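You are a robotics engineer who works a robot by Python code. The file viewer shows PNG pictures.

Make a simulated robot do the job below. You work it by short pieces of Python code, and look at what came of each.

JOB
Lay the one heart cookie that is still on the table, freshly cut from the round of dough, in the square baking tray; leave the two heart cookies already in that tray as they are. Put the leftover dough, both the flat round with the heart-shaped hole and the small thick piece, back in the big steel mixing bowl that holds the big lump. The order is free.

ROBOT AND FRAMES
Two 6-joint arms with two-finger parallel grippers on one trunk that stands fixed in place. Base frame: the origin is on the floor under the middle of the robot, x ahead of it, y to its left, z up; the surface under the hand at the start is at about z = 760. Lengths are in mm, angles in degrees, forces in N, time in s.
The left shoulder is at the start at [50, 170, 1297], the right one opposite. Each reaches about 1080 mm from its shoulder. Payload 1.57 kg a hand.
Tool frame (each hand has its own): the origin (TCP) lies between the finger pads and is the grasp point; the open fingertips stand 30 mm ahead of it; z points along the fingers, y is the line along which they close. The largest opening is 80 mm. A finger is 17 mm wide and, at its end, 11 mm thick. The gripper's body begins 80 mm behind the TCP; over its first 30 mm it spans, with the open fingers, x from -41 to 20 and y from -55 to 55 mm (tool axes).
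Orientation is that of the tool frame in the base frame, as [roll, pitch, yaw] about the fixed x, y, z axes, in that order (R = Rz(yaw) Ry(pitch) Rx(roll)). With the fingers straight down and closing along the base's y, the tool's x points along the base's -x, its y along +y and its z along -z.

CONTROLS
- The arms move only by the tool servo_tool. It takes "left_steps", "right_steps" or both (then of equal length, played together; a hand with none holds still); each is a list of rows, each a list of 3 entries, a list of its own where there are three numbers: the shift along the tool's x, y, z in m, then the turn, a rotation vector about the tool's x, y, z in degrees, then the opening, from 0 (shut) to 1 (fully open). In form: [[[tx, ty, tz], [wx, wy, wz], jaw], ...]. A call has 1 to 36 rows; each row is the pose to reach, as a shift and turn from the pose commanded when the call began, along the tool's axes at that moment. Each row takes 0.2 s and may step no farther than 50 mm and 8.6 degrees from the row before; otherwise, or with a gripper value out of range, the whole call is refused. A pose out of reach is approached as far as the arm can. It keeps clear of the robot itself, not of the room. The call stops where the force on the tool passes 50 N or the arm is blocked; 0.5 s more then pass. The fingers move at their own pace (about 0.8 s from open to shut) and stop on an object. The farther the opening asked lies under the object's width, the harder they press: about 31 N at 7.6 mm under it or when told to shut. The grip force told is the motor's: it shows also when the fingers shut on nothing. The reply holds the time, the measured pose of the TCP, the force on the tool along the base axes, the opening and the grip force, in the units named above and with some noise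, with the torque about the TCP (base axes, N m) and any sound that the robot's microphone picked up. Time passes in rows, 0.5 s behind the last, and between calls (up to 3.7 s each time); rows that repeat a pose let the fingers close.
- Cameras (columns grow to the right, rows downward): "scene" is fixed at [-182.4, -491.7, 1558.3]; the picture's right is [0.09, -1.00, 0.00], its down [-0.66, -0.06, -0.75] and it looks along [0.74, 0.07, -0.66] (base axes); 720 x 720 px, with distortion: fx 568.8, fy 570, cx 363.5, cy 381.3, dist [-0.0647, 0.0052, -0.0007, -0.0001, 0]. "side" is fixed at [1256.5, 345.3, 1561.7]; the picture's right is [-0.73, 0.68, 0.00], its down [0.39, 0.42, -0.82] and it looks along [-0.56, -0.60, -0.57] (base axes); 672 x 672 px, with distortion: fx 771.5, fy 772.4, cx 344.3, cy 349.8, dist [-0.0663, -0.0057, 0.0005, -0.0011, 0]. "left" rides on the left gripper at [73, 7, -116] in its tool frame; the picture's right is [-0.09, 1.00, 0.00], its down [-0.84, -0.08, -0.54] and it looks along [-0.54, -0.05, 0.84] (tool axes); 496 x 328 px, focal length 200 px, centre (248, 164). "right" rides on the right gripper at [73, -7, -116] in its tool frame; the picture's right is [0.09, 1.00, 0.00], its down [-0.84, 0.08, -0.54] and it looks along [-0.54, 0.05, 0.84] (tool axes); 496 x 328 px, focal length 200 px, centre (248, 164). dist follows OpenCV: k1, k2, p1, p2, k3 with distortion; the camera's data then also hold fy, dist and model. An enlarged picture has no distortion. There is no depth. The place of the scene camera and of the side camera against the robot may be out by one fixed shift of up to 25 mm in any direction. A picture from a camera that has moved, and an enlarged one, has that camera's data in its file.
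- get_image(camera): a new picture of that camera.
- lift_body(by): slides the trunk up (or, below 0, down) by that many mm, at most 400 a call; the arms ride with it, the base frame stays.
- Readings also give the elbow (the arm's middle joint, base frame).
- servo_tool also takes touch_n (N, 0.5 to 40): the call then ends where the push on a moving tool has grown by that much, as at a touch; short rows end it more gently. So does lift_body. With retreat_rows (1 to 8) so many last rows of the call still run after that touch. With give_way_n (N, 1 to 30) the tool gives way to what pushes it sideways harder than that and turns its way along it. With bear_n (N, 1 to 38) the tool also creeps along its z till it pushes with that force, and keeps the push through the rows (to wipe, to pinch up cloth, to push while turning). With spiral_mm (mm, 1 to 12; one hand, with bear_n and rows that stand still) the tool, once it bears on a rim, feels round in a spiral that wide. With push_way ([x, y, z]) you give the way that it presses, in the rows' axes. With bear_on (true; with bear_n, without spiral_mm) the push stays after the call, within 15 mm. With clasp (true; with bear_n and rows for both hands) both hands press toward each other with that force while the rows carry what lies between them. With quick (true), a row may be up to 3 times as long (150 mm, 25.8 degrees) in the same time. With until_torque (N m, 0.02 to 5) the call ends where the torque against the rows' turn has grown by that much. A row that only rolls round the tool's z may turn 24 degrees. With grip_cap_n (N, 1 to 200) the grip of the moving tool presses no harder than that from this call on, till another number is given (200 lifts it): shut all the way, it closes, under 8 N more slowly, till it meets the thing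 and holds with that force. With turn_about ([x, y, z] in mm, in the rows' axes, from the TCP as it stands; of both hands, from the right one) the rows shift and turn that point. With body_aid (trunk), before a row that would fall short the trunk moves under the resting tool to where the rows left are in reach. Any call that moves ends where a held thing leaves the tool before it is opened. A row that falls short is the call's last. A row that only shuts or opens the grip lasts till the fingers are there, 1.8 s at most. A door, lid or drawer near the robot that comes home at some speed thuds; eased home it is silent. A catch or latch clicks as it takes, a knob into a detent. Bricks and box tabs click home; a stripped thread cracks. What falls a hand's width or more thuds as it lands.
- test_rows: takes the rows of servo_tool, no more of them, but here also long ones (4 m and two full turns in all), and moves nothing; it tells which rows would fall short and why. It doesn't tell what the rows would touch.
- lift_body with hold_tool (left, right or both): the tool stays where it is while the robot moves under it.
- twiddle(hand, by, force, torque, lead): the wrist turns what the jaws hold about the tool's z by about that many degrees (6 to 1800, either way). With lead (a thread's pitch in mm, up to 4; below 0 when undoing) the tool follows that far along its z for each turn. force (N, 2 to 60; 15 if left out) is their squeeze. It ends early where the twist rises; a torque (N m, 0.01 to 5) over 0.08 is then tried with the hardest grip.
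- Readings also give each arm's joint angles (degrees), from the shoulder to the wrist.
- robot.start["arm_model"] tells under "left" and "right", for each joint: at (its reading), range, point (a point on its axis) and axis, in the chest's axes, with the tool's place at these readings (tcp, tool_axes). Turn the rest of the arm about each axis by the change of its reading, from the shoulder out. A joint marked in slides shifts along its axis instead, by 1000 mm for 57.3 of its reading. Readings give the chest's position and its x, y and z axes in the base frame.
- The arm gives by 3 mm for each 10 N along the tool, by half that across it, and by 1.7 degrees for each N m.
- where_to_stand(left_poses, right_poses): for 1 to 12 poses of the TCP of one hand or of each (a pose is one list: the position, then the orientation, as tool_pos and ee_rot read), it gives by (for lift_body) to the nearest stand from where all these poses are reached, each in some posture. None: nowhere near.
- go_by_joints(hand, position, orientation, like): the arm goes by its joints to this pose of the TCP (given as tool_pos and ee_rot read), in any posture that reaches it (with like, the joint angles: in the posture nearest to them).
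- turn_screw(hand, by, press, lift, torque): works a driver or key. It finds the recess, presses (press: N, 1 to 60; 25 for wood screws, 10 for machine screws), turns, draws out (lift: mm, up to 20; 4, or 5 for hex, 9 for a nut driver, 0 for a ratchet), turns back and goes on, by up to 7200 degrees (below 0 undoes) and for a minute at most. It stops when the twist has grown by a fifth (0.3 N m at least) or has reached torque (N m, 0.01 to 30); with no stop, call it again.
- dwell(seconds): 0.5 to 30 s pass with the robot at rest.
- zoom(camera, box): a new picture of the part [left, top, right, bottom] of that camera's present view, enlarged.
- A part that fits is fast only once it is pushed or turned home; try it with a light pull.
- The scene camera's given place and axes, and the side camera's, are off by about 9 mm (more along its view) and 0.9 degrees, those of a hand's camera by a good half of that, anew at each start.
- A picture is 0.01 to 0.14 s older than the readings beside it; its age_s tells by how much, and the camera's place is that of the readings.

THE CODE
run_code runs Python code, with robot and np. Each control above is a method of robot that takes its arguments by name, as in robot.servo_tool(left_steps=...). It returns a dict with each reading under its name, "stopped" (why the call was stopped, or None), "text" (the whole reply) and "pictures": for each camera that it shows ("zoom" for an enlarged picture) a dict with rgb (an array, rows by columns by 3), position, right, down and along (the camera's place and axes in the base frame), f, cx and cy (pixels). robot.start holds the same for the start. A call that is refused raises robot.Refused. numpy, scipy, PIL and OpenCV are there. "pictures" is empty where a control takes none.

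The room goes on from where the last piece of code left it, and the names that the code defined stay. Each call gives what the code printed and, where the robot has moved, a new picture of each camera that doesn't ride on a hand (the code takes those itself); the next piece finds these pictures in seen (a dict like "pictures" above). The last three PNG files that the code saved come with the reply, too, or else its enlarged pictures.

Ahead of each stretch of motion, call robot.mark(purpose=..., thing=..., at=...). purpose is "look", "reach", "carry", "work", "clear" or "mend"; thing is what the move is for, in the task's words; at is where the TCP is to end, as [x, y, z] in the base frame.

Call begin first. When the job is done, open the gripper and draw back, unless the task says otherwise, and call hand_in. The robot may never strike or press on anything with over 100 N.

Request:
begin()

```text
The code runs in /workdir/runs/start0.
time_s: 0.0
left_tool_pos: [794.0, 169.1, 1075.0]
left_ee_rot: [179.9, 0.0, -180.0]
left_wrist_force: [0.4, 0.2, 0.8]
left_wrist_torque: [-0.03, -0.02, -0.02]
left_grip_width: 80.2
left_grip_force: 0.1
left_joint angles: [0.0, 0.0, 7.9, 11.7, 0.0, -89.9, 0.0]
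left_elbow: [693.2, 170.6, 1295.6]
right_tool_pos: [561.1, -587.6, 1075.4]
right_ee_rot: [180.0, 0.0, -179.9]
right_wrist_force: [-0.7, 0.2, -0.4]
right_wrist_torque: [-0.02, 0.01, -0.03]
right_grip_width: 80.2
right_grip_force: 0.0
right_joint angles: [39.4, 0.0, 6.6, 8.3, 0.0, -90.0, -39.4]
right_elbow: [483.2, -523.7, 1295.4]
trunk travel left (down, up): [-802.0, 168.0]
chest position: [1.8, 0.2, 1295.6]
chest axes: [[1.0, 0.0002, -0.0014], [-0.0002, 1.0, 0.0006], [0.0014, -0.0006, 1.0]]
at 0 s; pictures: scene, side
```

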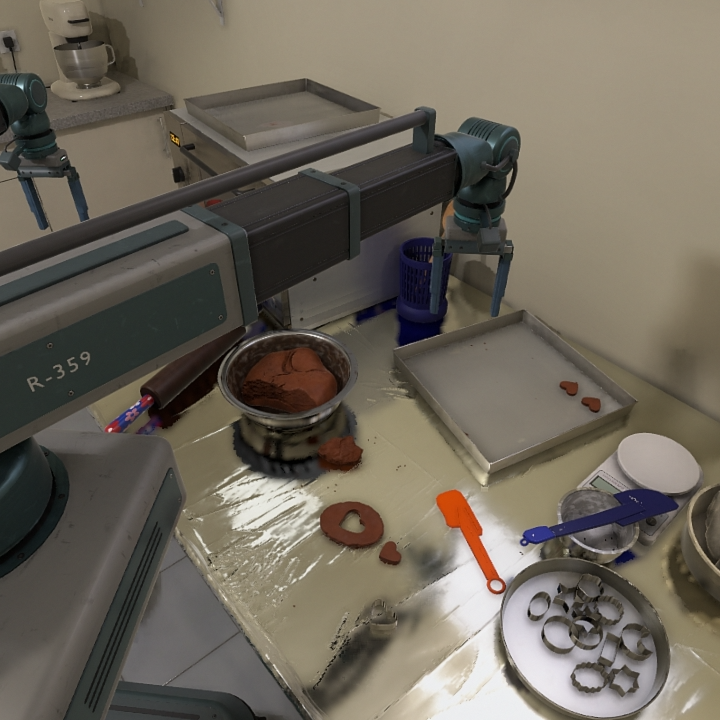

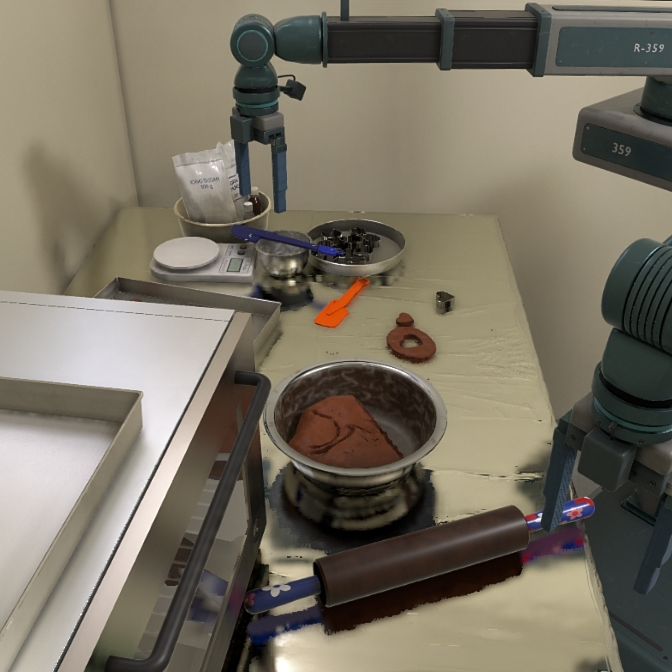

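```python
import pickle
from PIL import Image
S=robot.start
print(S.keys())
print(S['arm_model'])
for k,p in S['pictures'].items():
    print(k,{a:b for a,b in p.items() if a!='rgb'})
z1=robot.zoom(camera='scene',box=[290,420,450,580])
z2=robot.zoom(camera='side',box=[350,270,480,400])
z3=robot.zoom(camera='scene',box=[380,280,660,560])
for z in (z1,z2,z3):
    print({a:b for a,b in z['pictures']['zoom'].items() if a!='rgb'}, z['pictures']['zoom']['rgb'].shape)
```

```text
dict_keys(['stopped', 'text', 'time_s', 'left_tool_pos', 'left_ee_rot', 'left_wrist_force', 'left_wrist_torque', 'left_grip_width', 'left_grip_force', 'left_joint angles', 'left_elbow', 'right_tool_pos', 'right_ee_rot', 'right_wrist_force', 'right_wrist_torque', 'right_grip_width', 'right_grip_force', 'right_joint angles', 'right_elbow', 'trunk travel left (down, up)', 'chest position', 'chest axes', 'pictures', 'arm_model'])
{'left': {'at': [-0.01, 0.0, 7.93, 11.66, -0.02, -89.94, 0.03], 'range': [[-107.0, 107.0], [0.0, 0.0], [0.0, 14.0], [0.0, 14.0], [-164.0, 164.0], [-115.0, 115.0], [-172.0, 172.0]], 'point': [[48.3, 170.8, -109.3], [48.1, 170.8, 0.7], [466.5, 170.8, 1.3], [690.0, 170.7, 1.6], [690.0, 170.7, 1.6], [790.0, 170.7, 1.8], [790.2, 170.7, -63.2]], 'axis': [[-0.0014, 0.0006, 1.0], [0.0, 0.0, 0.0], [1.0, -0.0001, 0.0014], [1.0, -0.0001, 0.0014], [-1.0, 0.0001, -0.0014], [-0.0001, -1.0, 0.0003], [-0.0025, 0.0003, 1.0]], 'slides': [False, False, True, True, False, False, False], 'tcp': [790.5, 170.7, -218.2], 'tool_axes': [[-1.0, -0.0004, -0.0025], [-0.0004, 1.0, -0.0003], [0.0025, -0.0003, -1.0]]}, 'right': {'at': [39.35, 0.01, 6.59, 8.28, 0.02, -89.97, -39.37], 'range': [[-107.0, 107.0], [0.0, 0.0], [0.0, 14.0], [0.0, 14.0], [-164.0, 164.0], [-115.0, 115.0], [-172.0, 172.0]], 'point': [[48.3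, -169.2, -109.1], [48.1, -169.2, 0.9], [353.5, -419.6, 1.5], [480.7, -523.9, 1.7], [480.7, -523.9, 1.7], [558.1, -587.3, 1.9], [558.2, -587.4, -63.1]], 'axis': [[0.0014, -0.0006, -1.0], [0.0, 0.0, 0.0], [0.7733, -0.6341, 0.0015], [0.7733, -0.6341, 0.0015], [0.7733, -0.6341, 0.0015], [-0.6341, -0.7732, -0.0007], [0.0021, -0.0008, -1.0]], 'slides': [False, False, True, True, False, False, False], 'tcp': [558.5, -587.5, -218.1], 'tool_axes': [[-1.0, -0.0002, -0.0021], [-0.0002, 1.0, -0.0008], [0.0021, -0.0008, -1.0]]}}
scene {'position': array([-182.4, -491.7, 1558.3]), 'right': array([ 0.0935, -0.9956,  0.    ]), 'down': array([-0.6608, -0.0621, -0.7479]), 'along': array([ 0.7447,  0.07  , -0.6638]), 'f': 568.8, 'cx': 363.5, 'cy': 381.3, 'fy': 570.0, 'dist': array([-0.0647,  0.0052, -0.0007, -0.0001,  0.    ]), 'model': 'radial', 'age_s': 0.066}
right {'position': array([ 489.7, -594.7, 1192.3]), 'right': array([-0.0904,  0.9959, -0.0019]), 'down': array([0.838 , 0.0772, 0.5403]), 'along': array([ 0.5382,  0.0473, -0.8415]), 'f': 200.2, 'cx': 248.0, 'cy': 164.0, 'age_s': 0.078}
left {'position': array([ 720.7,  176.3, 1191.9]), 'right': array([0.0919, 0.9958, 0.0016]), 'down': array([ 0.8361, -0.078 ,  0.543 ]), 'along': array([ 0.5409, -0.0485, -0.8397]), 'f': 200.2, 'cx': 248.0, 'cy': 164.0, 'age_s': 0.073}
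side {'position': array([1256.5,  345.3, 1561.7]), 'right': array([-0.7348,  0.6783,  0.    ]), 'down': array([ 0.3875,  0.4197, -0.8208]), 'along': array([-0.5567, -0.6031, -0.5713]), 'f': 771.5, 'cx': 344.3, 'cy': 349.8, 'fy': 772.4, 'dist': array([-0.0663, -0.0057,  0.0005, -0.0011,  0.    ]), 'model': 'radial', 'age_s': 0.091}
{'position': array([-182.4, -491.7, 1558.3]), 'right': array([ 0.0935, -0.9956,  0.    ]), 'down': array([-0.6608, -0.0621, -0.7479]), 'along': array([ 0.7447,  0.07  , -0.6638]), 'f': 2532.9, 'cx': 330.4, 'cy': -172.1, 'age_s': 0.066} (720, 720, 3)
{'position': array([1256.5,  345.3, 1561.7]), 'right': array([-0.7348,  0.6783,  0.    ]), 'down': array([ 0.3875,  0.4197, -0.8208]), 'along': array([-0.5567, -0.6031, -0.5713]), 'f': 3973.4, 'cx': -29.3, 'cy': 412.5, 'age_s': 0.091} (672, 672, 3)
{'position': array([-182.4, -491.7, 1558.3]), 'right': array([ 0.0935, -0.9956,  0.    ]), 'down': array([-0.6608, -0.0621, -0.7479]), 'along': array([ 0.7447,  0.07  , -0.6638]), 'f': 1424.3, 'cx': -41.4, 'cy': 259.8, 'age_s': 0.066} (720, 720, 3)
at 0 s; pictures: 002_zoom.png, 003_zoom.png, 004_zoom.png
```

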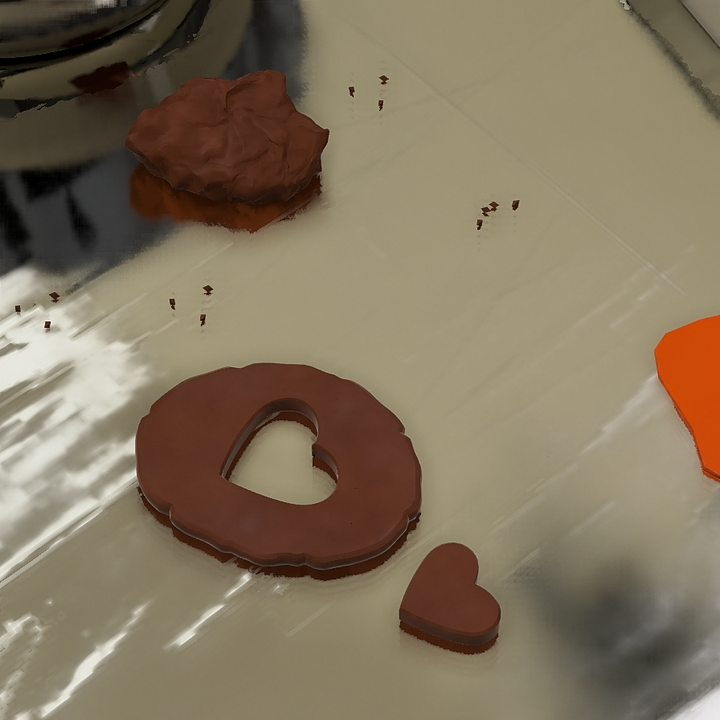

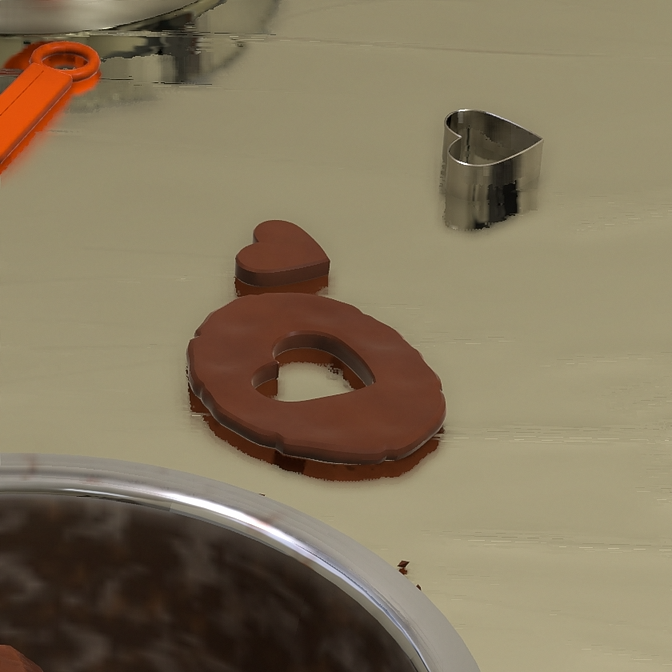

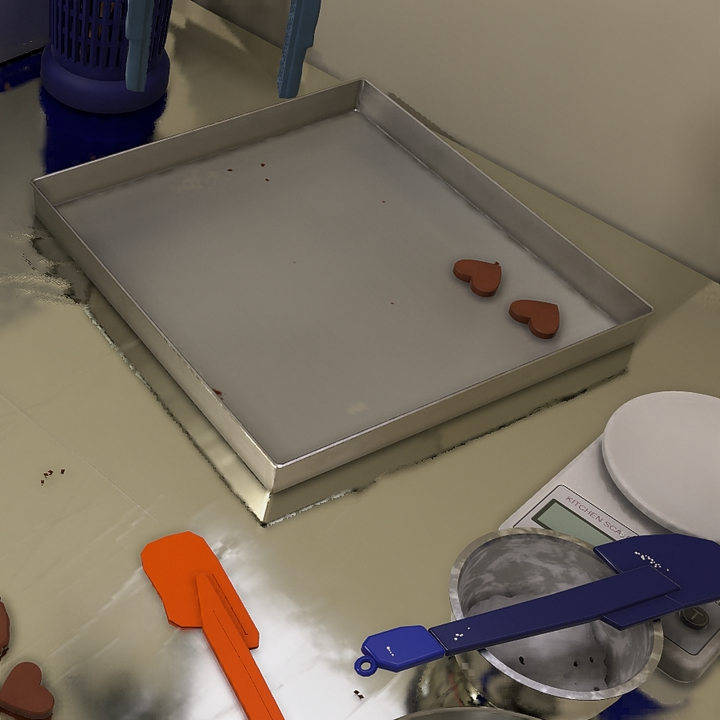

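```python
import cv2
from scipy.spatial.transform import Rotation as Rot
def ray(p,u,v):
    if 'dist' in p and p.get('dist') is not None:
        K=np.array([[p['f'],0,p['cx']],[0,p.get('fy',p['f']),p['cy']],[0,0,1]])
        x,y=cv2.undistortPoints(np.array([[[u,v]]],float),K,np.array(p['dist'],float))[0,0]
    else:
        x=(u-p['cx'])/p['f']; y=(v-p['cy'])/p['f']
    d=np.array(p['along'])+x*np.array(p['right'])+y*np.array(p['down'])
    return np.array(p['position'],float), d/np.linalg.norm(d)
def onz(p,u,v,z):
    o,d=ray(p,u,v); return o+d*(z-o[2])/d[2]
def tri(*obs):
    A=np.zeros((3,3));b=np.zeros(3);rs=[]
    for p,u,v in obs:
        o,d=ray(p,u,v);M=np.eye(3)-np.outer(d,d);A+=M;b+=M@o;rs.append((M,o))
    X=np.linalg.solve(A,b)
    return X.round(1),[round(float(np.linalg.norm(M@(X-o))),1) for M,o in rs]
def proj(p,X):
    d=np.array(X,float)-p['position'];x=d@p['right']/(d@p['along']);y=d@p['down']/(d@p['along'])
    if 'dist' in p:
        k1,k2,p1,p2,k3=p['dist'];r2=x*x+y*y;s=1+k1*r2+k2*r2*r2
        x,y=x*s+2*p1*x*y+p2*(r2+2*x*x), y*s+p1*(r2+2*y*y)+2*p2*x*y
    return np.array([p['cx']+p['f']*x,p['cy']+p.get('fy',p['f'])*y])
np.set_printoptions(suppress=True,precision=2)
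Z1,Z2,Z3=[z['pictures']['zoom'] for z in (z1,z2,z3)]
print('cookie tip',tri((Z1,400,613),(Z2,330,261)))
print('cookie notch',tri((Z1,476,583),(Z2,258,243)))
print('hole tip',tri((Z1,220,477),(Z2,376,384)))
print('hole notch',tri((Z1,313,444),(Z2,277,361)))
sc=S['pictures']['scene'];sd=S['pictures']['side']
for n in ('left','right'):
    P=np.array(S[n+'_tool_pos'])
    for dy in (-45,45):
        print(n,dy,proj(sc,P+[0,dy,-30]),proj(sd,P+[0,dy,-30]))
r=robot.get_image(camera='right');R0=r['pictures']['right']
Image.fromarray(R0['rgb']).resize((1488,984),Image.LANCZOS).save('r0.png')
za=robot.zoom(camera='scene',box=[410,210,530,330])['pictures']['zoom']
zb=robot.zoom(camera='side',box=[200,110,320,230])['pictures']['zoom']
Image.fromarray(za['rgb']).save('za.png');Image.fromarray(zb['rgb']).save('zb.png')
```

```text
cookie tip (array([ 306.6, -476.5,  758.5]), [7.0, 7.0])
cookie notch (array([ 319.7, -502.1,  760.3]), [6.4, 6.4])
hole tip (array([ 355.6, -407.2,  760.4]), [7.9, 7.9])
hole notch (array([ 372.5, -439.9,  761.5]), [7.9, 7.9])
left -45 [101.15 230.27] [555.75 519.52]
left 45 [ 59.37 229.05] [645.09 577.94]
right -45 [497.86 317.76] [252.18 194.84]
right 45 [440.12 314.5 ] [286.57 211.66]
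at 0 s; pictures: r0.png, za.png, zb.png
```

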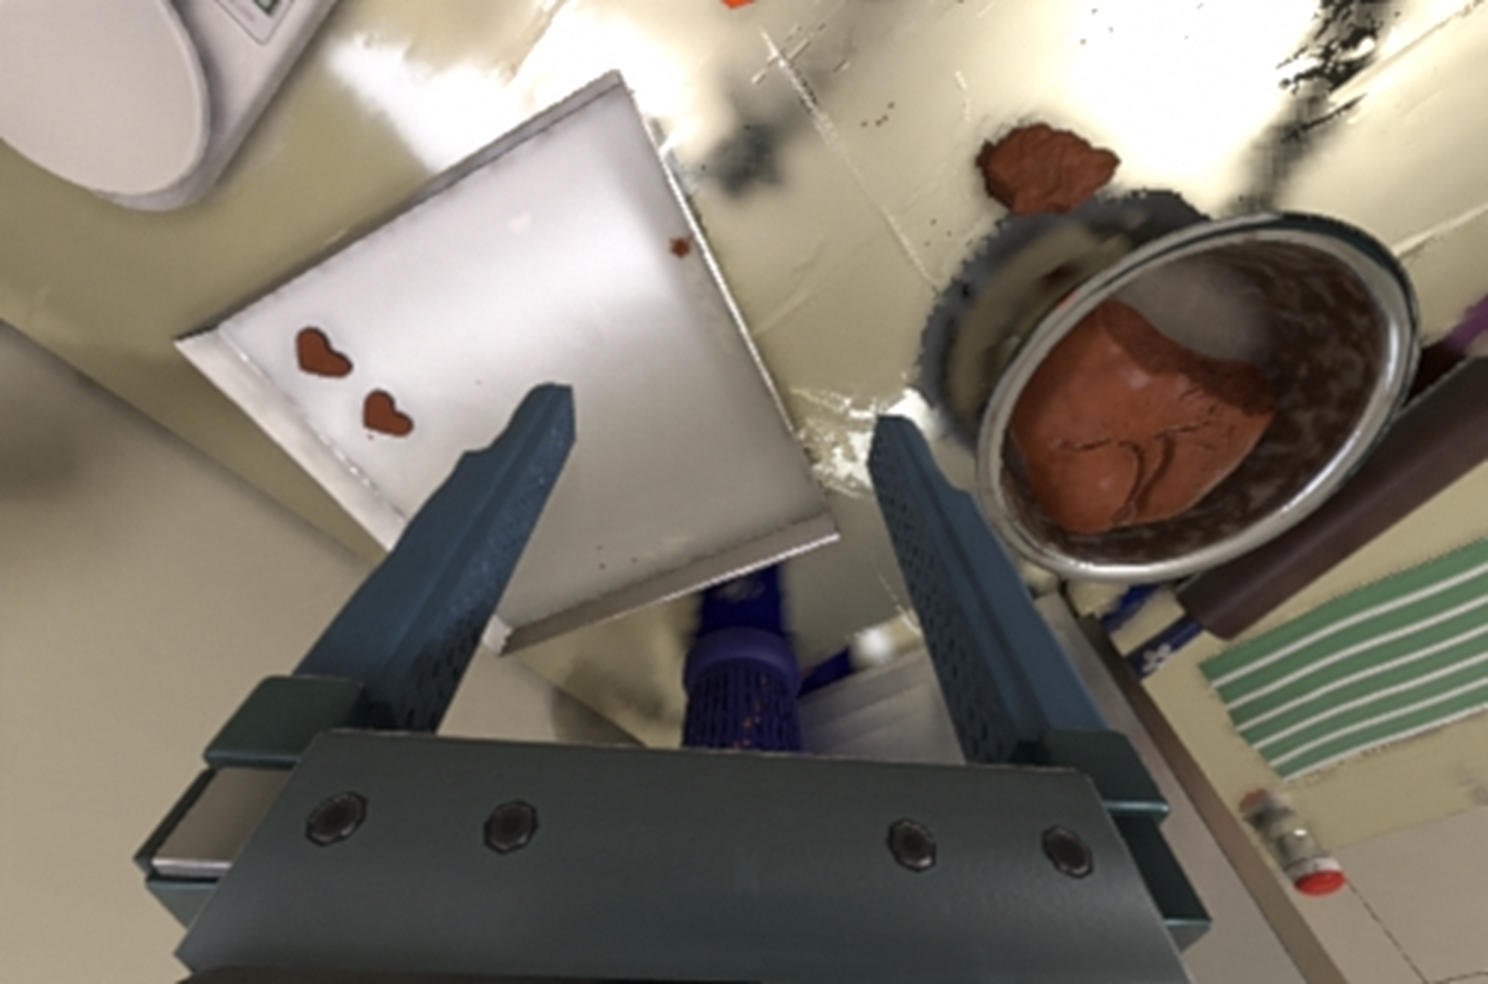

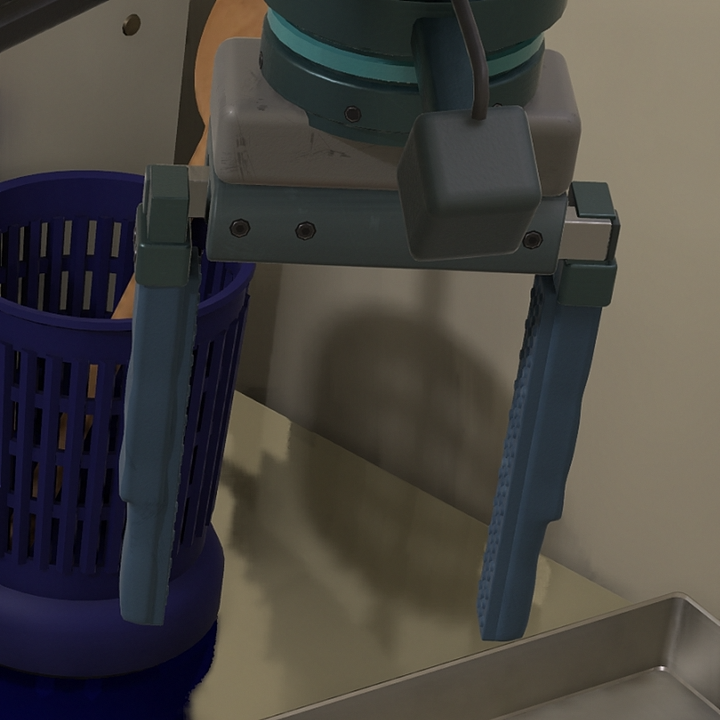

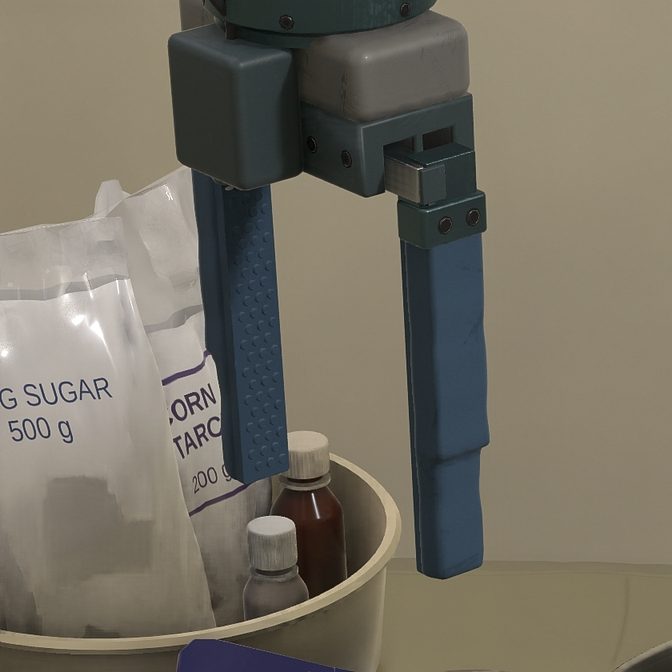

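```python
L0=robot.get_image(camera='left')['pictures']['left']
Image.fromarray(L0['rgb']).resize((1488,984),Image.LANCZOS).save('l0.png')
print(robot.test_rows(right_steps=[[[0,0,0.02],[0,0,0],1],[[0,0,0.05],[0,0,0],1],[[0,0,0.1],[0,0,0],1],[[0.24,0.09,0.2],[0,0,0],1]])['text'])
print(robot.where_to_stand(right_poses=[[315,-495,792,180,0,180]]))
print(robot.where_to_stand(right_poses=[[315,-495,792,180,0,180],[315,-495,850,180,0,180]]))
print(robot.where_to_stand(right_poses=[[315,-495,792,180,0,180],[315,-495,950,180,0,180]]))
zc=robot.zoom(camera='scene',box=[0,130,120,250])['pictures']['zoom']
zd=robot.zoom(camera='side',box=[492,400,672,580])['pictures']['zoom']
Image.fromarray(zc['rgb']).save('zc.png');Image.fromarray(zd['rgb']).save('zd.png')
```

```text
right hand would fall short: row 1, 2, 3, 4 (row 1: the arm can't take that pose from this posture; short by 20.0 mm and 0.0 degrees; the last pose is in reach with the trunk moved by -200.0 mm; with body_aid the robot looks for a place from which the rows are in reach)
{'stopped': None, 'text': 'by: None', 'by': None, 'pictures': {}}
{'stopped': None, 'text': 'by: None', 'by': None, 'pictures': {}}
{'stopped': None, 'text': 'by: None', 'by': None, 'pictures': {}}
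at 0 s; pictures: scene, side, l0.png, zc.png, zd.png
```

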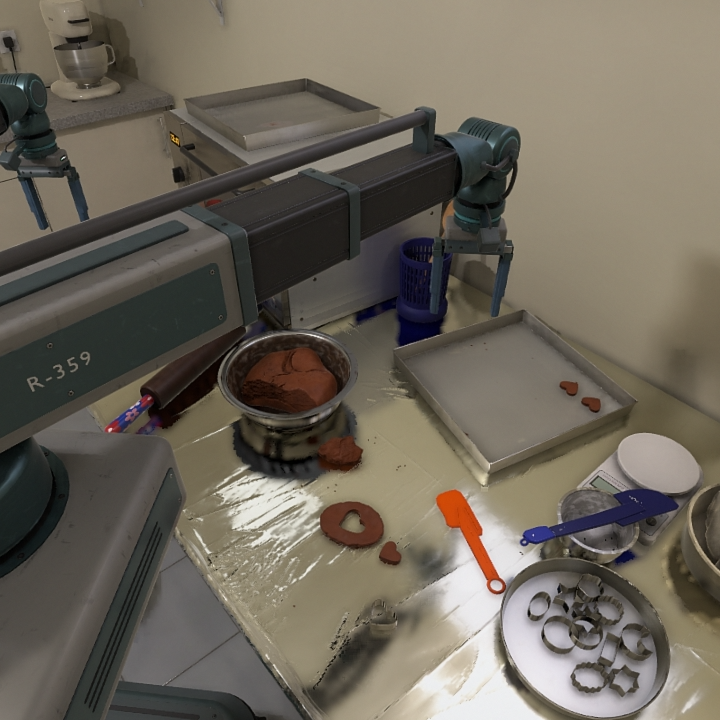

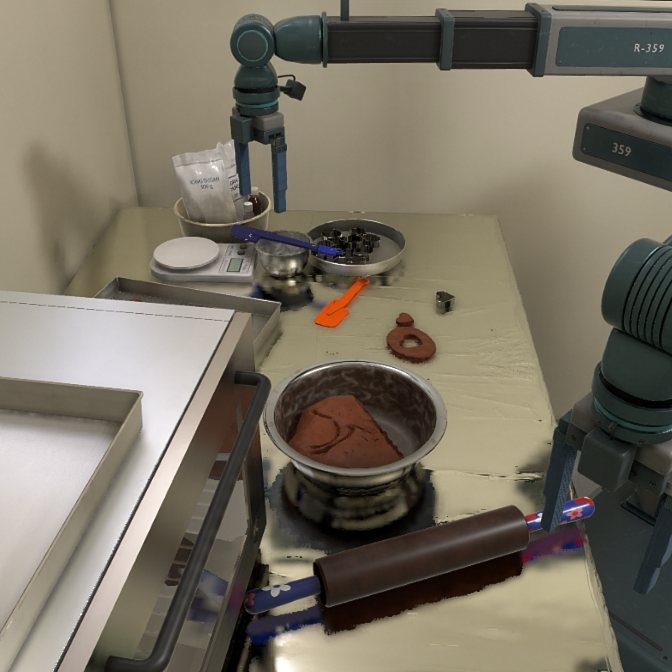

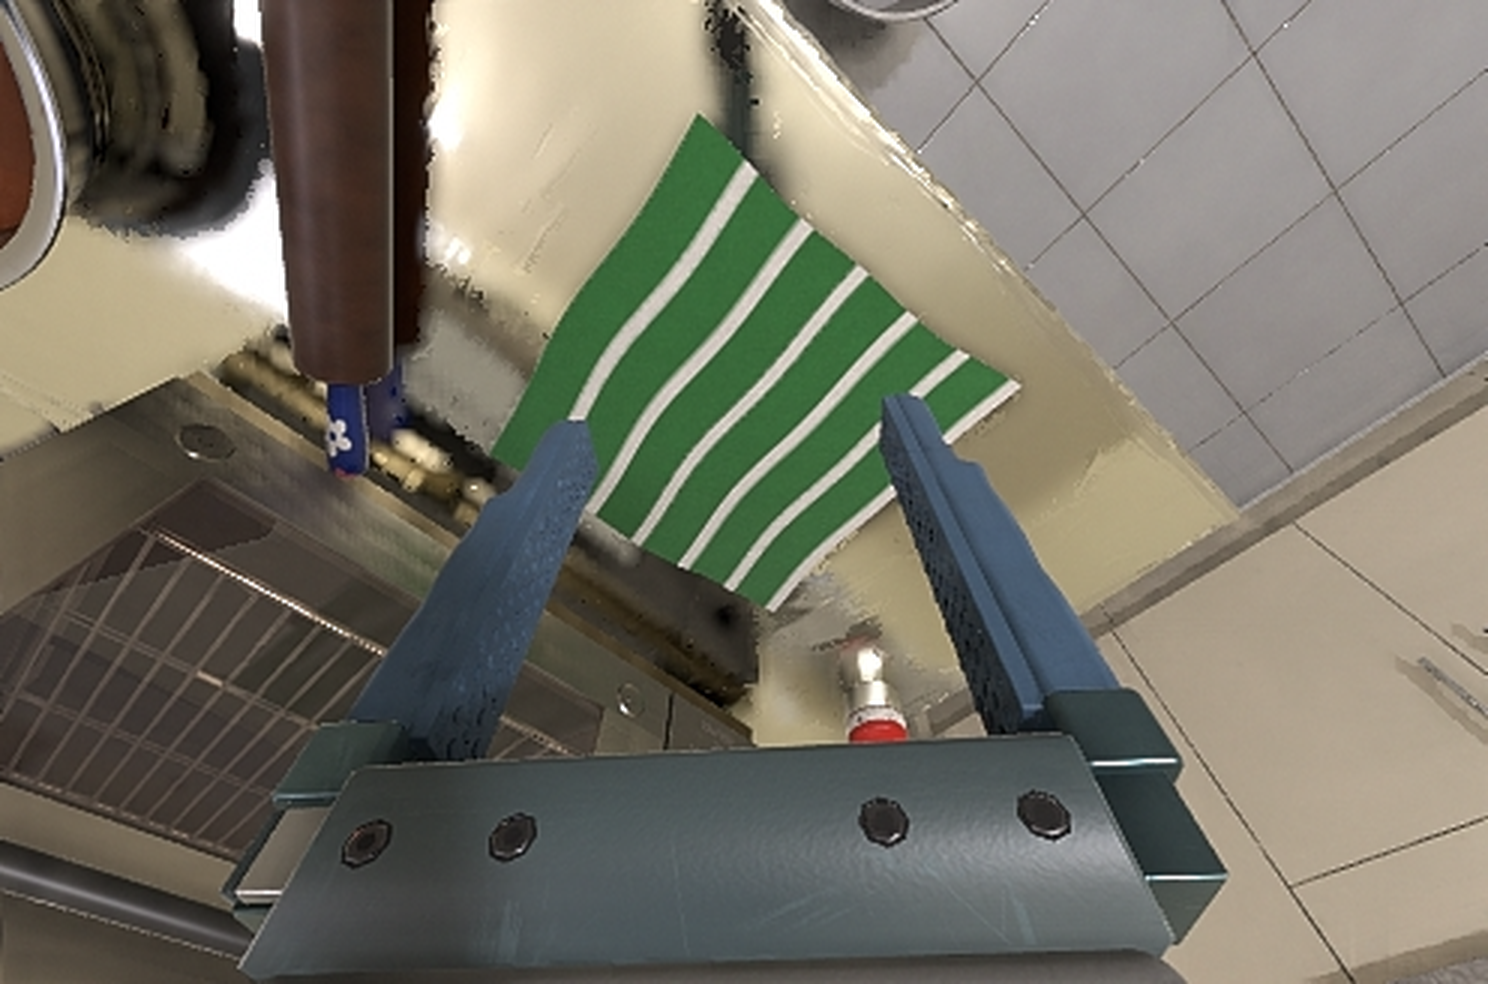

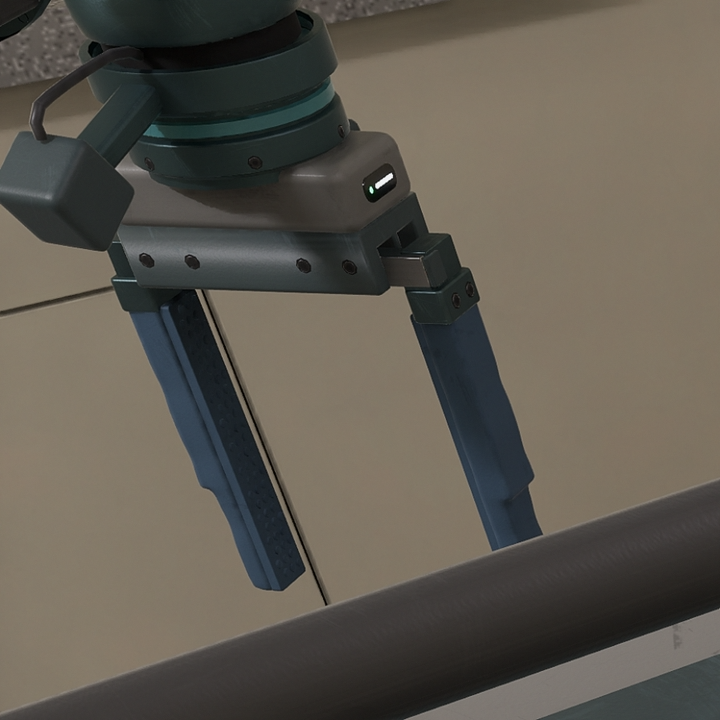

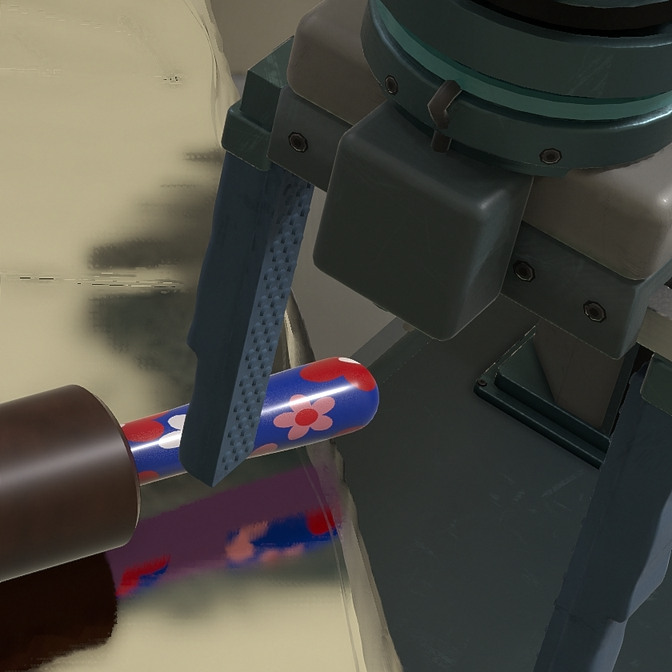

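```python
for P in ([315,-495],[365,-425],[490,-400],[550,-290],[561,-587],[650,-700]):
    print(P,[ (z,robot.where_to_stand(right_poses=[P+[z,180,0,180]])['by']) for z in (1075,1000,900,850,820,800,790,780)])
def Rm(e): return Rot.from_euler('xyz',e,degrees=True).as_matrix()
def row(P0,R0_,P,R,j):
    return [list(map(float,R0_.T@(np.array(P,float)-P0)/1000)), list(map(float,Rot.from_matrix(R0_.T@R).as_rotvec(degrees=True))), float(j)]
Pr=np.array(S['right_tool_pos']);Rr=Rm(S['right_ee_rot'])
Pl=np.array(S['left_tool_pos']);Rl=Rm(S['left_ee_rot'])
for P in ([315,-495],[365,-425],[345,-425],[490,-400]):
    print(P,robot.test_rows(right_steps=[row(Pr,Rr,P+[1075.4],Rr,1)])['text'])
    print(P,robot.test_rows(right_steps=[row(Pr,Rr,P+[790],Rr,1)])['text'])
for P in ([460,170],[460,260],[500,300],[450,400]):
    print(P,robot.test_rows(left_steps=[row(Pl,Rl,P+[1075],Rl,1)])['text'])
for uv in ((770,0),(1030,270),(1238,508)):
    print('table edge',onz(L0,uv[0]/3,uv[1]/3,757))
for uv in ((90,405),(176,535),(310,718)):
    print('table edge',onz(sc,uv[0],uv[1],757))
```

```text
[315, -495] [(1075, None), (1000, None), (900, None), (850, None), (820, None), (800, None), (790, None), (780, None)]
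[365, -425] [(1075, None), (1000, None), (900, None), (850, None), (820, None), (800, None), (790, None), (780, None)]
[490, -400] [(1075, None), (1000, None), (900, None), (850, None), (820, None), (800, None), (790, None), (780, None)]
[550, -290] [(1075, None), (1000, None), (900, None), (850, None), (820, None), (800, None), (790, None), (780, None)]
[561, -587] [(1075, None), (1000, None), (900, None), (850, None), (820, None), (800, None), (790, None), (780, None)]
[650, -700] [(1075, None), (1000, None), (900, None), (850, None), (820, None), (800, None), (790, None), (780, None)]
[315, -495] every row is in reach
[315, -495] right hand would fall short: row 1 (row 1: the arm can't take that pose from this posture; short by 387.0 mm and 0.0 degrees; no clear posture reaches the last pose from here; with body_aid the robot looks for a place from which the rows are in reach)
[365, -425] every row is in reach
[365, -425] right hand would fall short: row 1 (row 1: the arm can't take that pose from this posture; short by 382.0 mm and 0.0 degrees; no clear posture reaches the last pose from here; with body_aid the robot looks for a place from which the rows are in reach)
[345, -425] right hand would fall short: row 1 (row 1: joint 2, 3 at its end (1 is at the shoulder); short by 19.0 mm and 0.0 degrees; no clear posture reaches the last pose from here; with body_aid the robot looks for a place from which the rows are in reach)
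[345, -425] right hand would fall short: row 1 (row 1: the arm can't take that pose from this posture; short by 392.0 mm and 0.0 degrees; no clear posture reaches the last pose from here; with body_aid the robot looks for a place from which the rows are in reach)
[490, -400] every row is in reach
[490, -400] right hand would fall short: row 1 (row 1: the arm can't take that pose from this posture; short by 348.0 mm and 0.0 degrees; no clear posture reaches the last pose from here; with body_aid the robot looks for a place from which the rows are in reach)
[460, 170] every row is in reach
[460, 260] every row is in reach
[500, 300] every row is in reach
[450, 400] every row is in reach
table edge [673.28 196.11 757.  ]
table edge [835.99 366.43 757.  ]
table edge [1057.87  581.94  757.  ]
table edge [590.71 145.94 757.  ]
table edge [ 309.65 -136.07  757.  ]
table edge [  58.24 -399.63  757.  ]
at 0 s; pictures: scene, side
```

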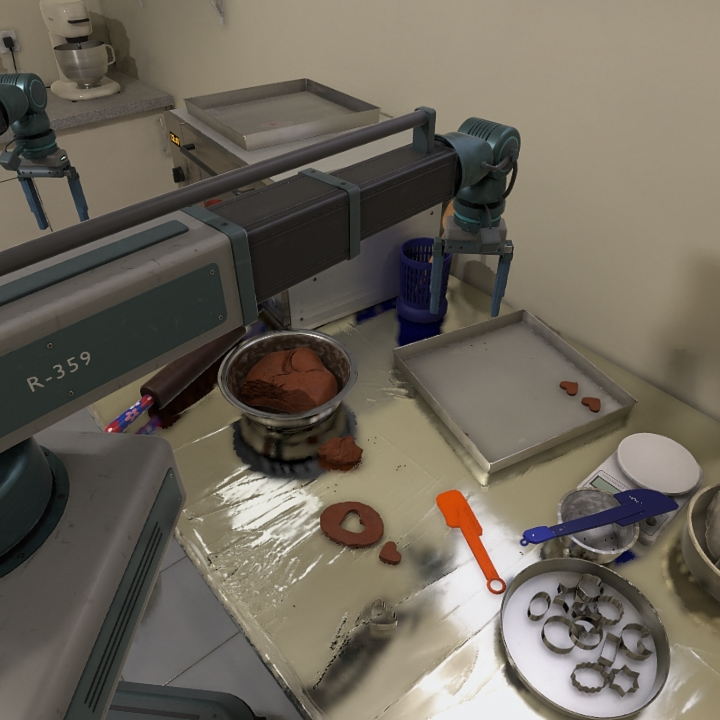

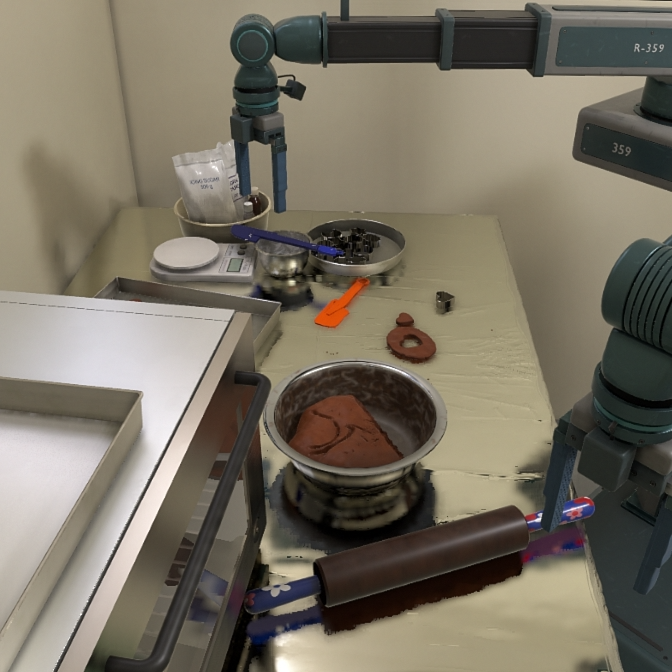

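```python
ze=robot.zoom(camera='scene',box=[205,310,375,480])['pictures']['zoom']
zf=robot.zoom(camera='side',box=[255,330,455,530])['pictures']['zoom']
zg=robot.zoom(camera='right',box=[280,10,480,210])['pictures']['zoom']
for z in (ze,zf,zg): print(z['rgb'].shape,z['f'],z['cx'],z['cy'])
```

```text
(720, 720, 3) 2393.3 671.4 301.7
(672, 672, 3) 2580.4 299.6 66.5
(328, 496, 3) 328.3 89.3 252.6
at 0 s; pictures: 077_zoom.png, 078_zoom.png, 079_zoom.png
```

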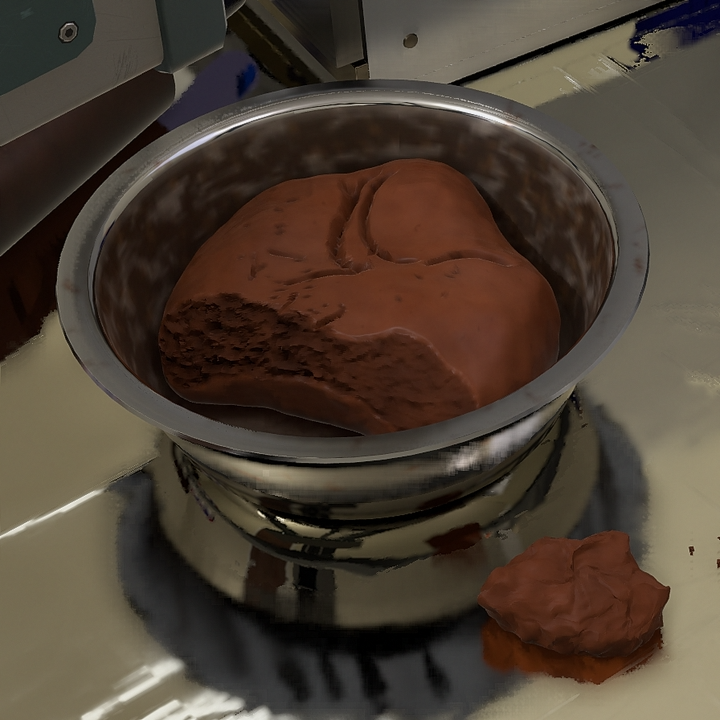

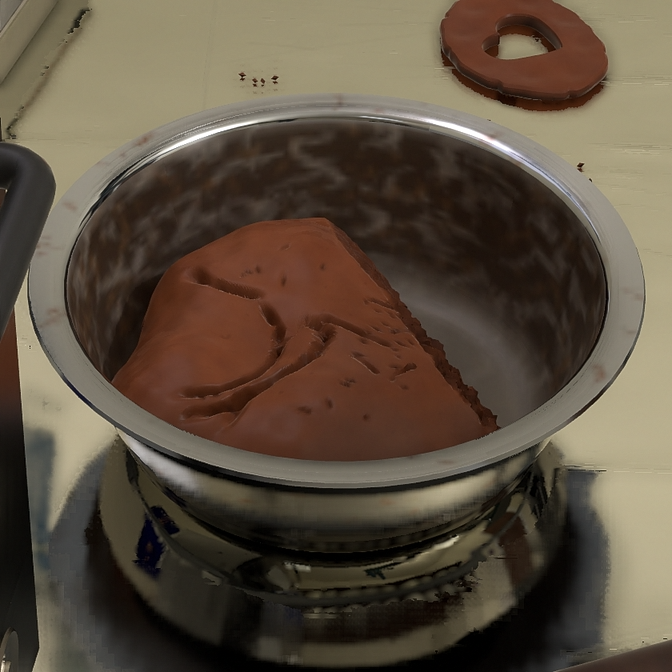

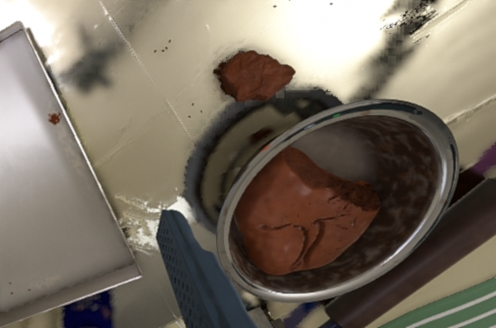

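```python
from scipy.optimize import least_squares
def tag(p,n): p['cam']=n; return p
for p in (sc,Z1,Z3,za,zc,ze): tag(p,'scene')
for p in (sd,Z2,zb,zd,zf): tag(p,'side')
for p in (R0,zg): tag(p,'right')
tag(L0,'left')
cams=['scene','side','right','left']
CAL={c:np.zeros(6) for c in cams}
def cor(p,cal=None):
    c=(cal or CAL)[p['cam']]
    M=np.array([p['right'],p['down'],p['along']]).T
    M2=M@Rot.from_rotvec(c[3:],degrees=True).as_matrix()
    q=dict(p);q['position']=p['position']+M@c[:3];q['right'],q['down'],q['along']=M2.T
    return q
def tp(P,R,x,y,z=30): return P+R@np.array([x,y,z])
known=[(za,483,640,tp(Pr,Rr,8.5,-40)),(za,163,625,tp(Pr,Rr,8.5,40)),
(zb,245,485,tp(Pr,Rr,-8.5,-40)),(zb,289,469,tp(Pr,Rr,8.5,-40)),(zb,415,570,tp(Pr,Rr,-8.5,40)),
(zc,283,590,tp(Pl,Rl,8.5,40)),(zc,305,571,tp(Pl,Rl,-8.5,40)),
(zd,213,486,tp(Pl,Rl,-8.5,-40)),(zd,252,452,tp(Pl,Rl,8.5,-40)),
(R0,571/3,386/3,tp(Pr,Rr,8.5,-40)),(R0,575/3,437/3,tp(Pr,Rr,-8.5,-40)),(R0,878/3,416/3,tp(Pr,Rr,8.5,40)),(R0,869/3,464/3,tp(Pr,Rr,-8.5,40)),
(L0,588/3,421/3,tp(Pl,Rl,8.5,-40)),(L0,597/3,468/3,tp(Pl,Rl,-8.5,-40)),(L0,884/3,396/3,tp(Pl,Rl,8.5,40)),(L0,881/3,443/3,tp(Pl,Rl,-8.5,40))]
pts={'ctip':[(Z1,400,613),(Z2,330,261)],'cnotch':[(Z1,476,583),(Z2,258,243)],
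'htip':[(Z1,220,477),(Z2,376,384)],'hnotch':[(Z1,313,444),(Z2,277,361)],
'trayNear':[(Z3,277,466),(R0,618/3,71/3),(sd,281,303)],
'trayRight':[(Z3,654,310),(R0,176/3,343/3),(sd,117,277)],
'trayLeft':[(Z3,32,181),(R0,838/3,537/3)],
'trayFar':[(Z3,363,79),(R0,499/3,655/3)],
'spat':[(Z2,66,57),(sc,496.5,585)],
'crumb1':[(Z1,515,204),(zf,243,76),(R0,864/3,124/3)],
'crumb2':[(Z1,479,224),(zf,275,77),(R0,890/3,105/3)],
'lump':[(ze,417,263),(zf,263,297)],
}
rim=[(ze,[(57,290),(380,79),(650,255),(330,463),(120,405),(560,393),(150,145),(560,128)]),
(zf,[(28,280),(335,94),(645,290),(340,488),(118,425),(550,435),(130,145),(560,155)]),
(R0,[(976/3,490/3),(1120/3,582/3),(1419/3,330/3),(1280/3,212/3)])]
def BA(verbose=True):
    names=list(pts)
    x0=np.concatenate([np.concatenate([CAL[c] for c in cams]),[560,-240,860,115]]+[tri(*[(cor(p),u,v) for p,u,v in pts[n]])[0] for n in names])
    def res(x):
        cal={c:x[6*i:6*i+6] for i,c in enumerate(cams)}
        r=[]
        for c in cams:
            s=np.array([10,10,14,.7,.7,.7]) if c in('scene','side') else np.array([3,3,4,.4,.4,.4])
            r+=list(cal[c]/s)
        cache={}
        def C(p):
            if id(p) not in cache: cache[id(p)]=cor(p,cal)
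            return cache[id(p)]
        def e(p,u,v,X,smm):
            q=C(p);d=np.linalg.norm(X-q['position'])
            s=np.hypot(smm*q['f']/d,0.4)
            return list((proj(q,X)-[u,v])/s)
        for p,u,v,X in known: r+=e(p,u,v,X,0.8)
        for i,n in enumerate(names):
            for p,u,v in pts[n]: r+=e(p,u,v,x[28+3*i:31+3*i],0.6)
        for p,uv in rim:
            for u,v in uv: r.append((np.linalg.norm(onz(C(p),u,v,x[26])[:2]-x[24:26])-x[27])/1.5)
        return np.array(r)
    o=least_squares(res,x0,loss='soft_l1')
    for i,c in enumerate(cams): CAL[c]=o.x[6*i:6*i+6]
    if verbose:
        print(CAL);print('rim',o.x[24:28]);print('rms',np.sqrt((o.fun**2).mean()),np.abs(o.fun).max(),np.abs(o.fun).argmax())
        for i,n in enumerate(names): print(n,o.x[28+3*i:31+3*i])
    return o
o=BA()
def top(p,cx,cy,z,half,s=5,grid=10):
    q=cor(p);n=int(2*half*s)
    jj,ii=np.meshgrid(np.arange(n)+.5,np.arange(n)+.5)
    X=np.stack([cx+half-ii/s,cy+half-jj/s,np.full(ii.shape,z,float)],-1)
    uv=proj(q,X)
    im=cv2.remap(q['rgb'],(uv[0]-.5).astype('f4'),(uv[1]-.5).astype('f4'),cv2.INTER_CUBIC)
    ov=im.copy()
    for g in range(int(np.ceil((cx-half)/grid))*grid,int(cx+half)+1,grid):
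        i=int((cx+half-g)*s);cv2.line(ov,(0,i),(n,i),(0,255,255),1)
    for g in range(int(np.ceil((cy-half)/grid))*grid,int(cy+half)+1,grid):
        j=int((cy+half-g)*s);cv2.line(ov,(j,0),(j,n),(0,255,255),1)
    im=cv2.addWeighted(im,.8,ov,.2,0)
    for g in range(int(np.ceil((cx-half)/grid/2))*grid*2,int(cx+half)+1,grid*2):
        cv2.putText(im,str(g),(0,int((cx+half-g)*s)),0,.4,(0,0,255),1)
    for g in range(int(np.ceil((cy-half)/grid/2))*grid*2,int(cy+half)+1,grid*2):
        cv2.putText(im,str(g),(int((cy+half-g)*s)-20,12),0,.4,(0,0,255),1)
    return im
Image.fromarray(np.hstack([top(Z1,355,-450,765,85),top(Z2,355,-450,765,85)])).save('t1.png')
```

```text
{'scene': array([-1.7 ,  6.62, 20.24,  0.29,  0.77,  0.54]), 'side': array([ 8.68,  4.85, 18.18,  0.35,  0.06, -0.29]), 'right': array([ 4.5 , -2.32, -2.16, -0.49,  0.53,  0.1 ]), 'left': array([ 1.31, -1.48, -2.01,  0.04,  0.09,  0.  ])}
rim [ 639.91 -284.02  843.21  132.54]
rms 0.688152518485569 2.060165187425913 48
ctip [ 303.25 -477.44  764.72]
cnotch [ 315.78 -502.72  766.23]
htip [ 351.9  -409.97  765.95]
hnotch [ 368.06 -442.29  766.8 ]
trayNear [ 479.78 -657.48  793.88]
trayRight [ 660.11 -959.26  793.13]
trayLeft [ 788.12 -478.87  787.94]
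trayFar [ 937.66 -774.02  807.42]
spat [ 268.9  -654.03  763.93]
crumb1 [ 491.97 -512.71  760.12]
crumb2 [ 480.58 -499.13  760.72]
lump [ 658.89 -308.88  824.06]
at 0 s; pictures: t1.png
```

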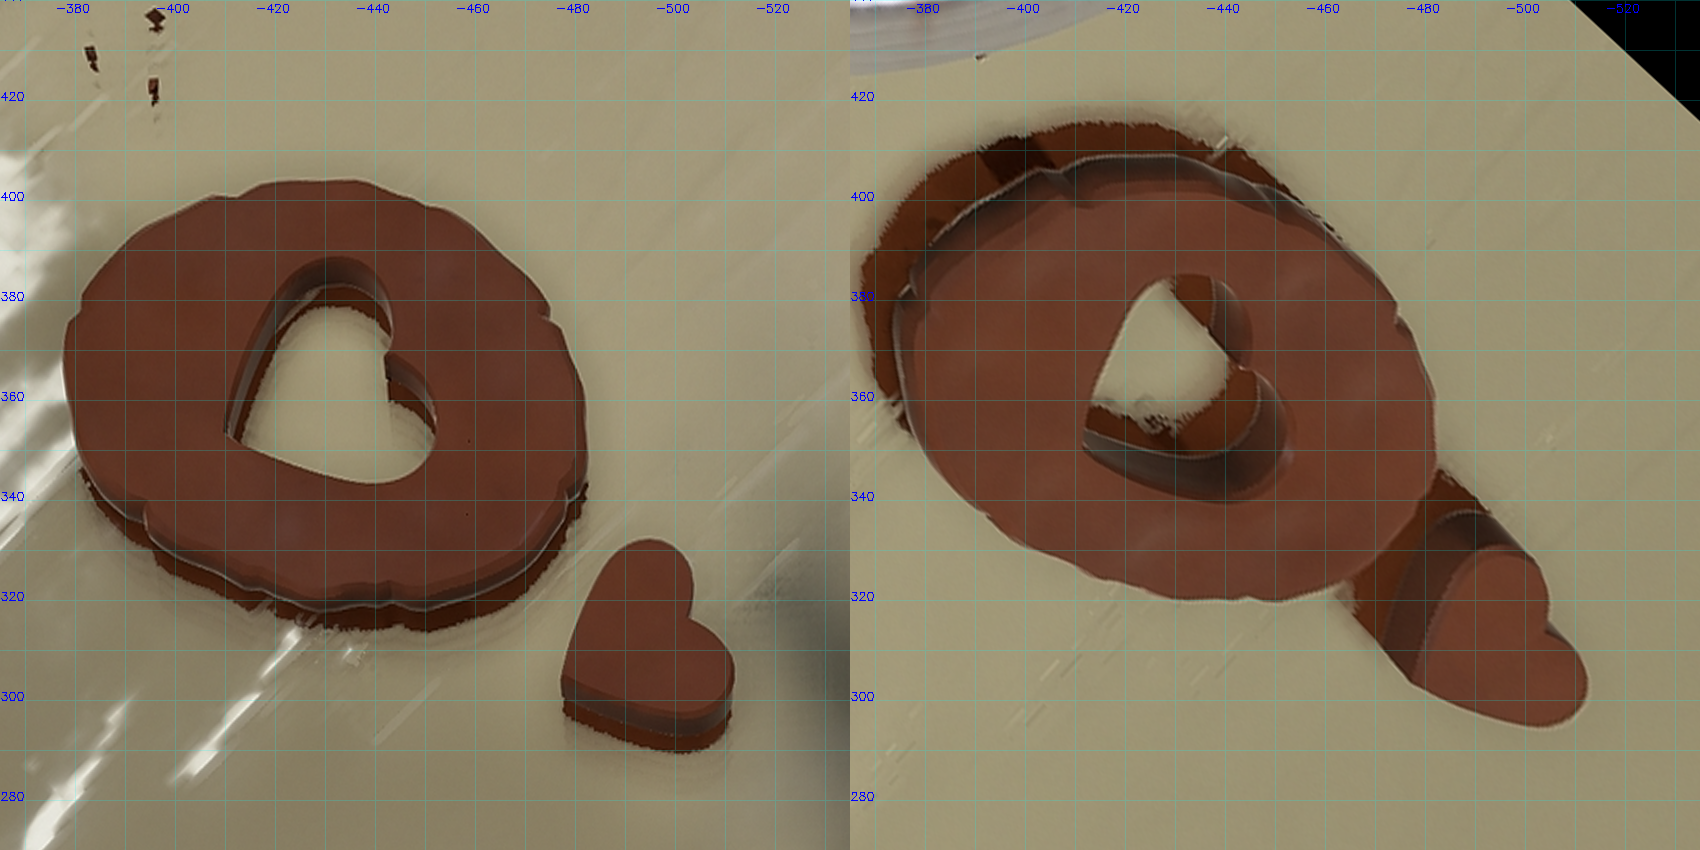

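```python
Image.fromarray(np.hstack([top(Z1,510,-405,775,70),top(zg,510,-405,775,70)])).save('t1.png')
Image.fromarray(np.hstack([top(ze,640,-284,822,145,2,20),top(zf,640,-284,822,145,2,20),top(zg,640,-284,822,145,2,20)])).save('t2.png')
Image.fromarray(np.hstack([top(Z3,700,-720,765,260,1.5,20),top(R0,700,-720,765,260,1.5,20)])).save('t3.png')
C=cor
print('pin end',tri((C(sc),107,430),(C(sd),593,506)))
print('lump crack end',tri((C(ze),515,266),(C(zf),195,272)))
print('lump crack2',tri((C(ze),368,268),(C(zf),312,320)))
print('lump corner',tri((C(ze),405,330),(C(zf),372,272)))
print('lump far',tri((C(ze),385,178),(C(zf),187,395)))
print('chest',tri((C(sc),172,445),(C(sd),580,110)))
for z in (1050,1100,1150): print(z,onz(C(sc),172,445,z),onz(C(sc),185,495,z),onz(C(sc),100,718,z),onz(C(sd),580,110,z),onz(C(sd),575,158,z))
```

```text
pin end (array([501.6,  34.4, 794.6]), [1.7, 1.7])
lump crack end (array([ 665.4, -351. ,  817.7]), [1.8, 1.8])
lump crack2 (array([ 653.5, -285.4,  823.1]), [0.6, 0.6])
lump corner (array([ 610. , -302.8,  819.8]), [8.2, 8.2])
lump far (array([ 723.8, -283.4,  822. ]), [1.7, 1.7])
chest (array([ 142.6, -298.1, 1177.5]), [1.8, 1.8])
1050 [ 254.51 -233.   1050.  ] [ 185.42 -270.47 1050.  ] [ -37.66 -268.64 1050.  ] [-237.76 -516.8  1050.  ] [  21.21 -360.33 1050.  ]
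1100 [ 210.99 -259.13 1100.  ] [ 148.96 -292.77 1100.  ] [ -51.36 -291.13 1100.  ] [ -89.   -430.43 1100.  ] [ 143.93 -289.7  1100.  ]
1150 [ 167.48 -285.25 1150.  ] [ 112.49 -315.07 1150.  ] [ -65.05 -313.62 1150.  ] [  59.76 -344.06 1150.  ] [ 266.65 -219.06 1150.  ]
at 0 s; pictures: t1.png, t2.png, t3.png
```

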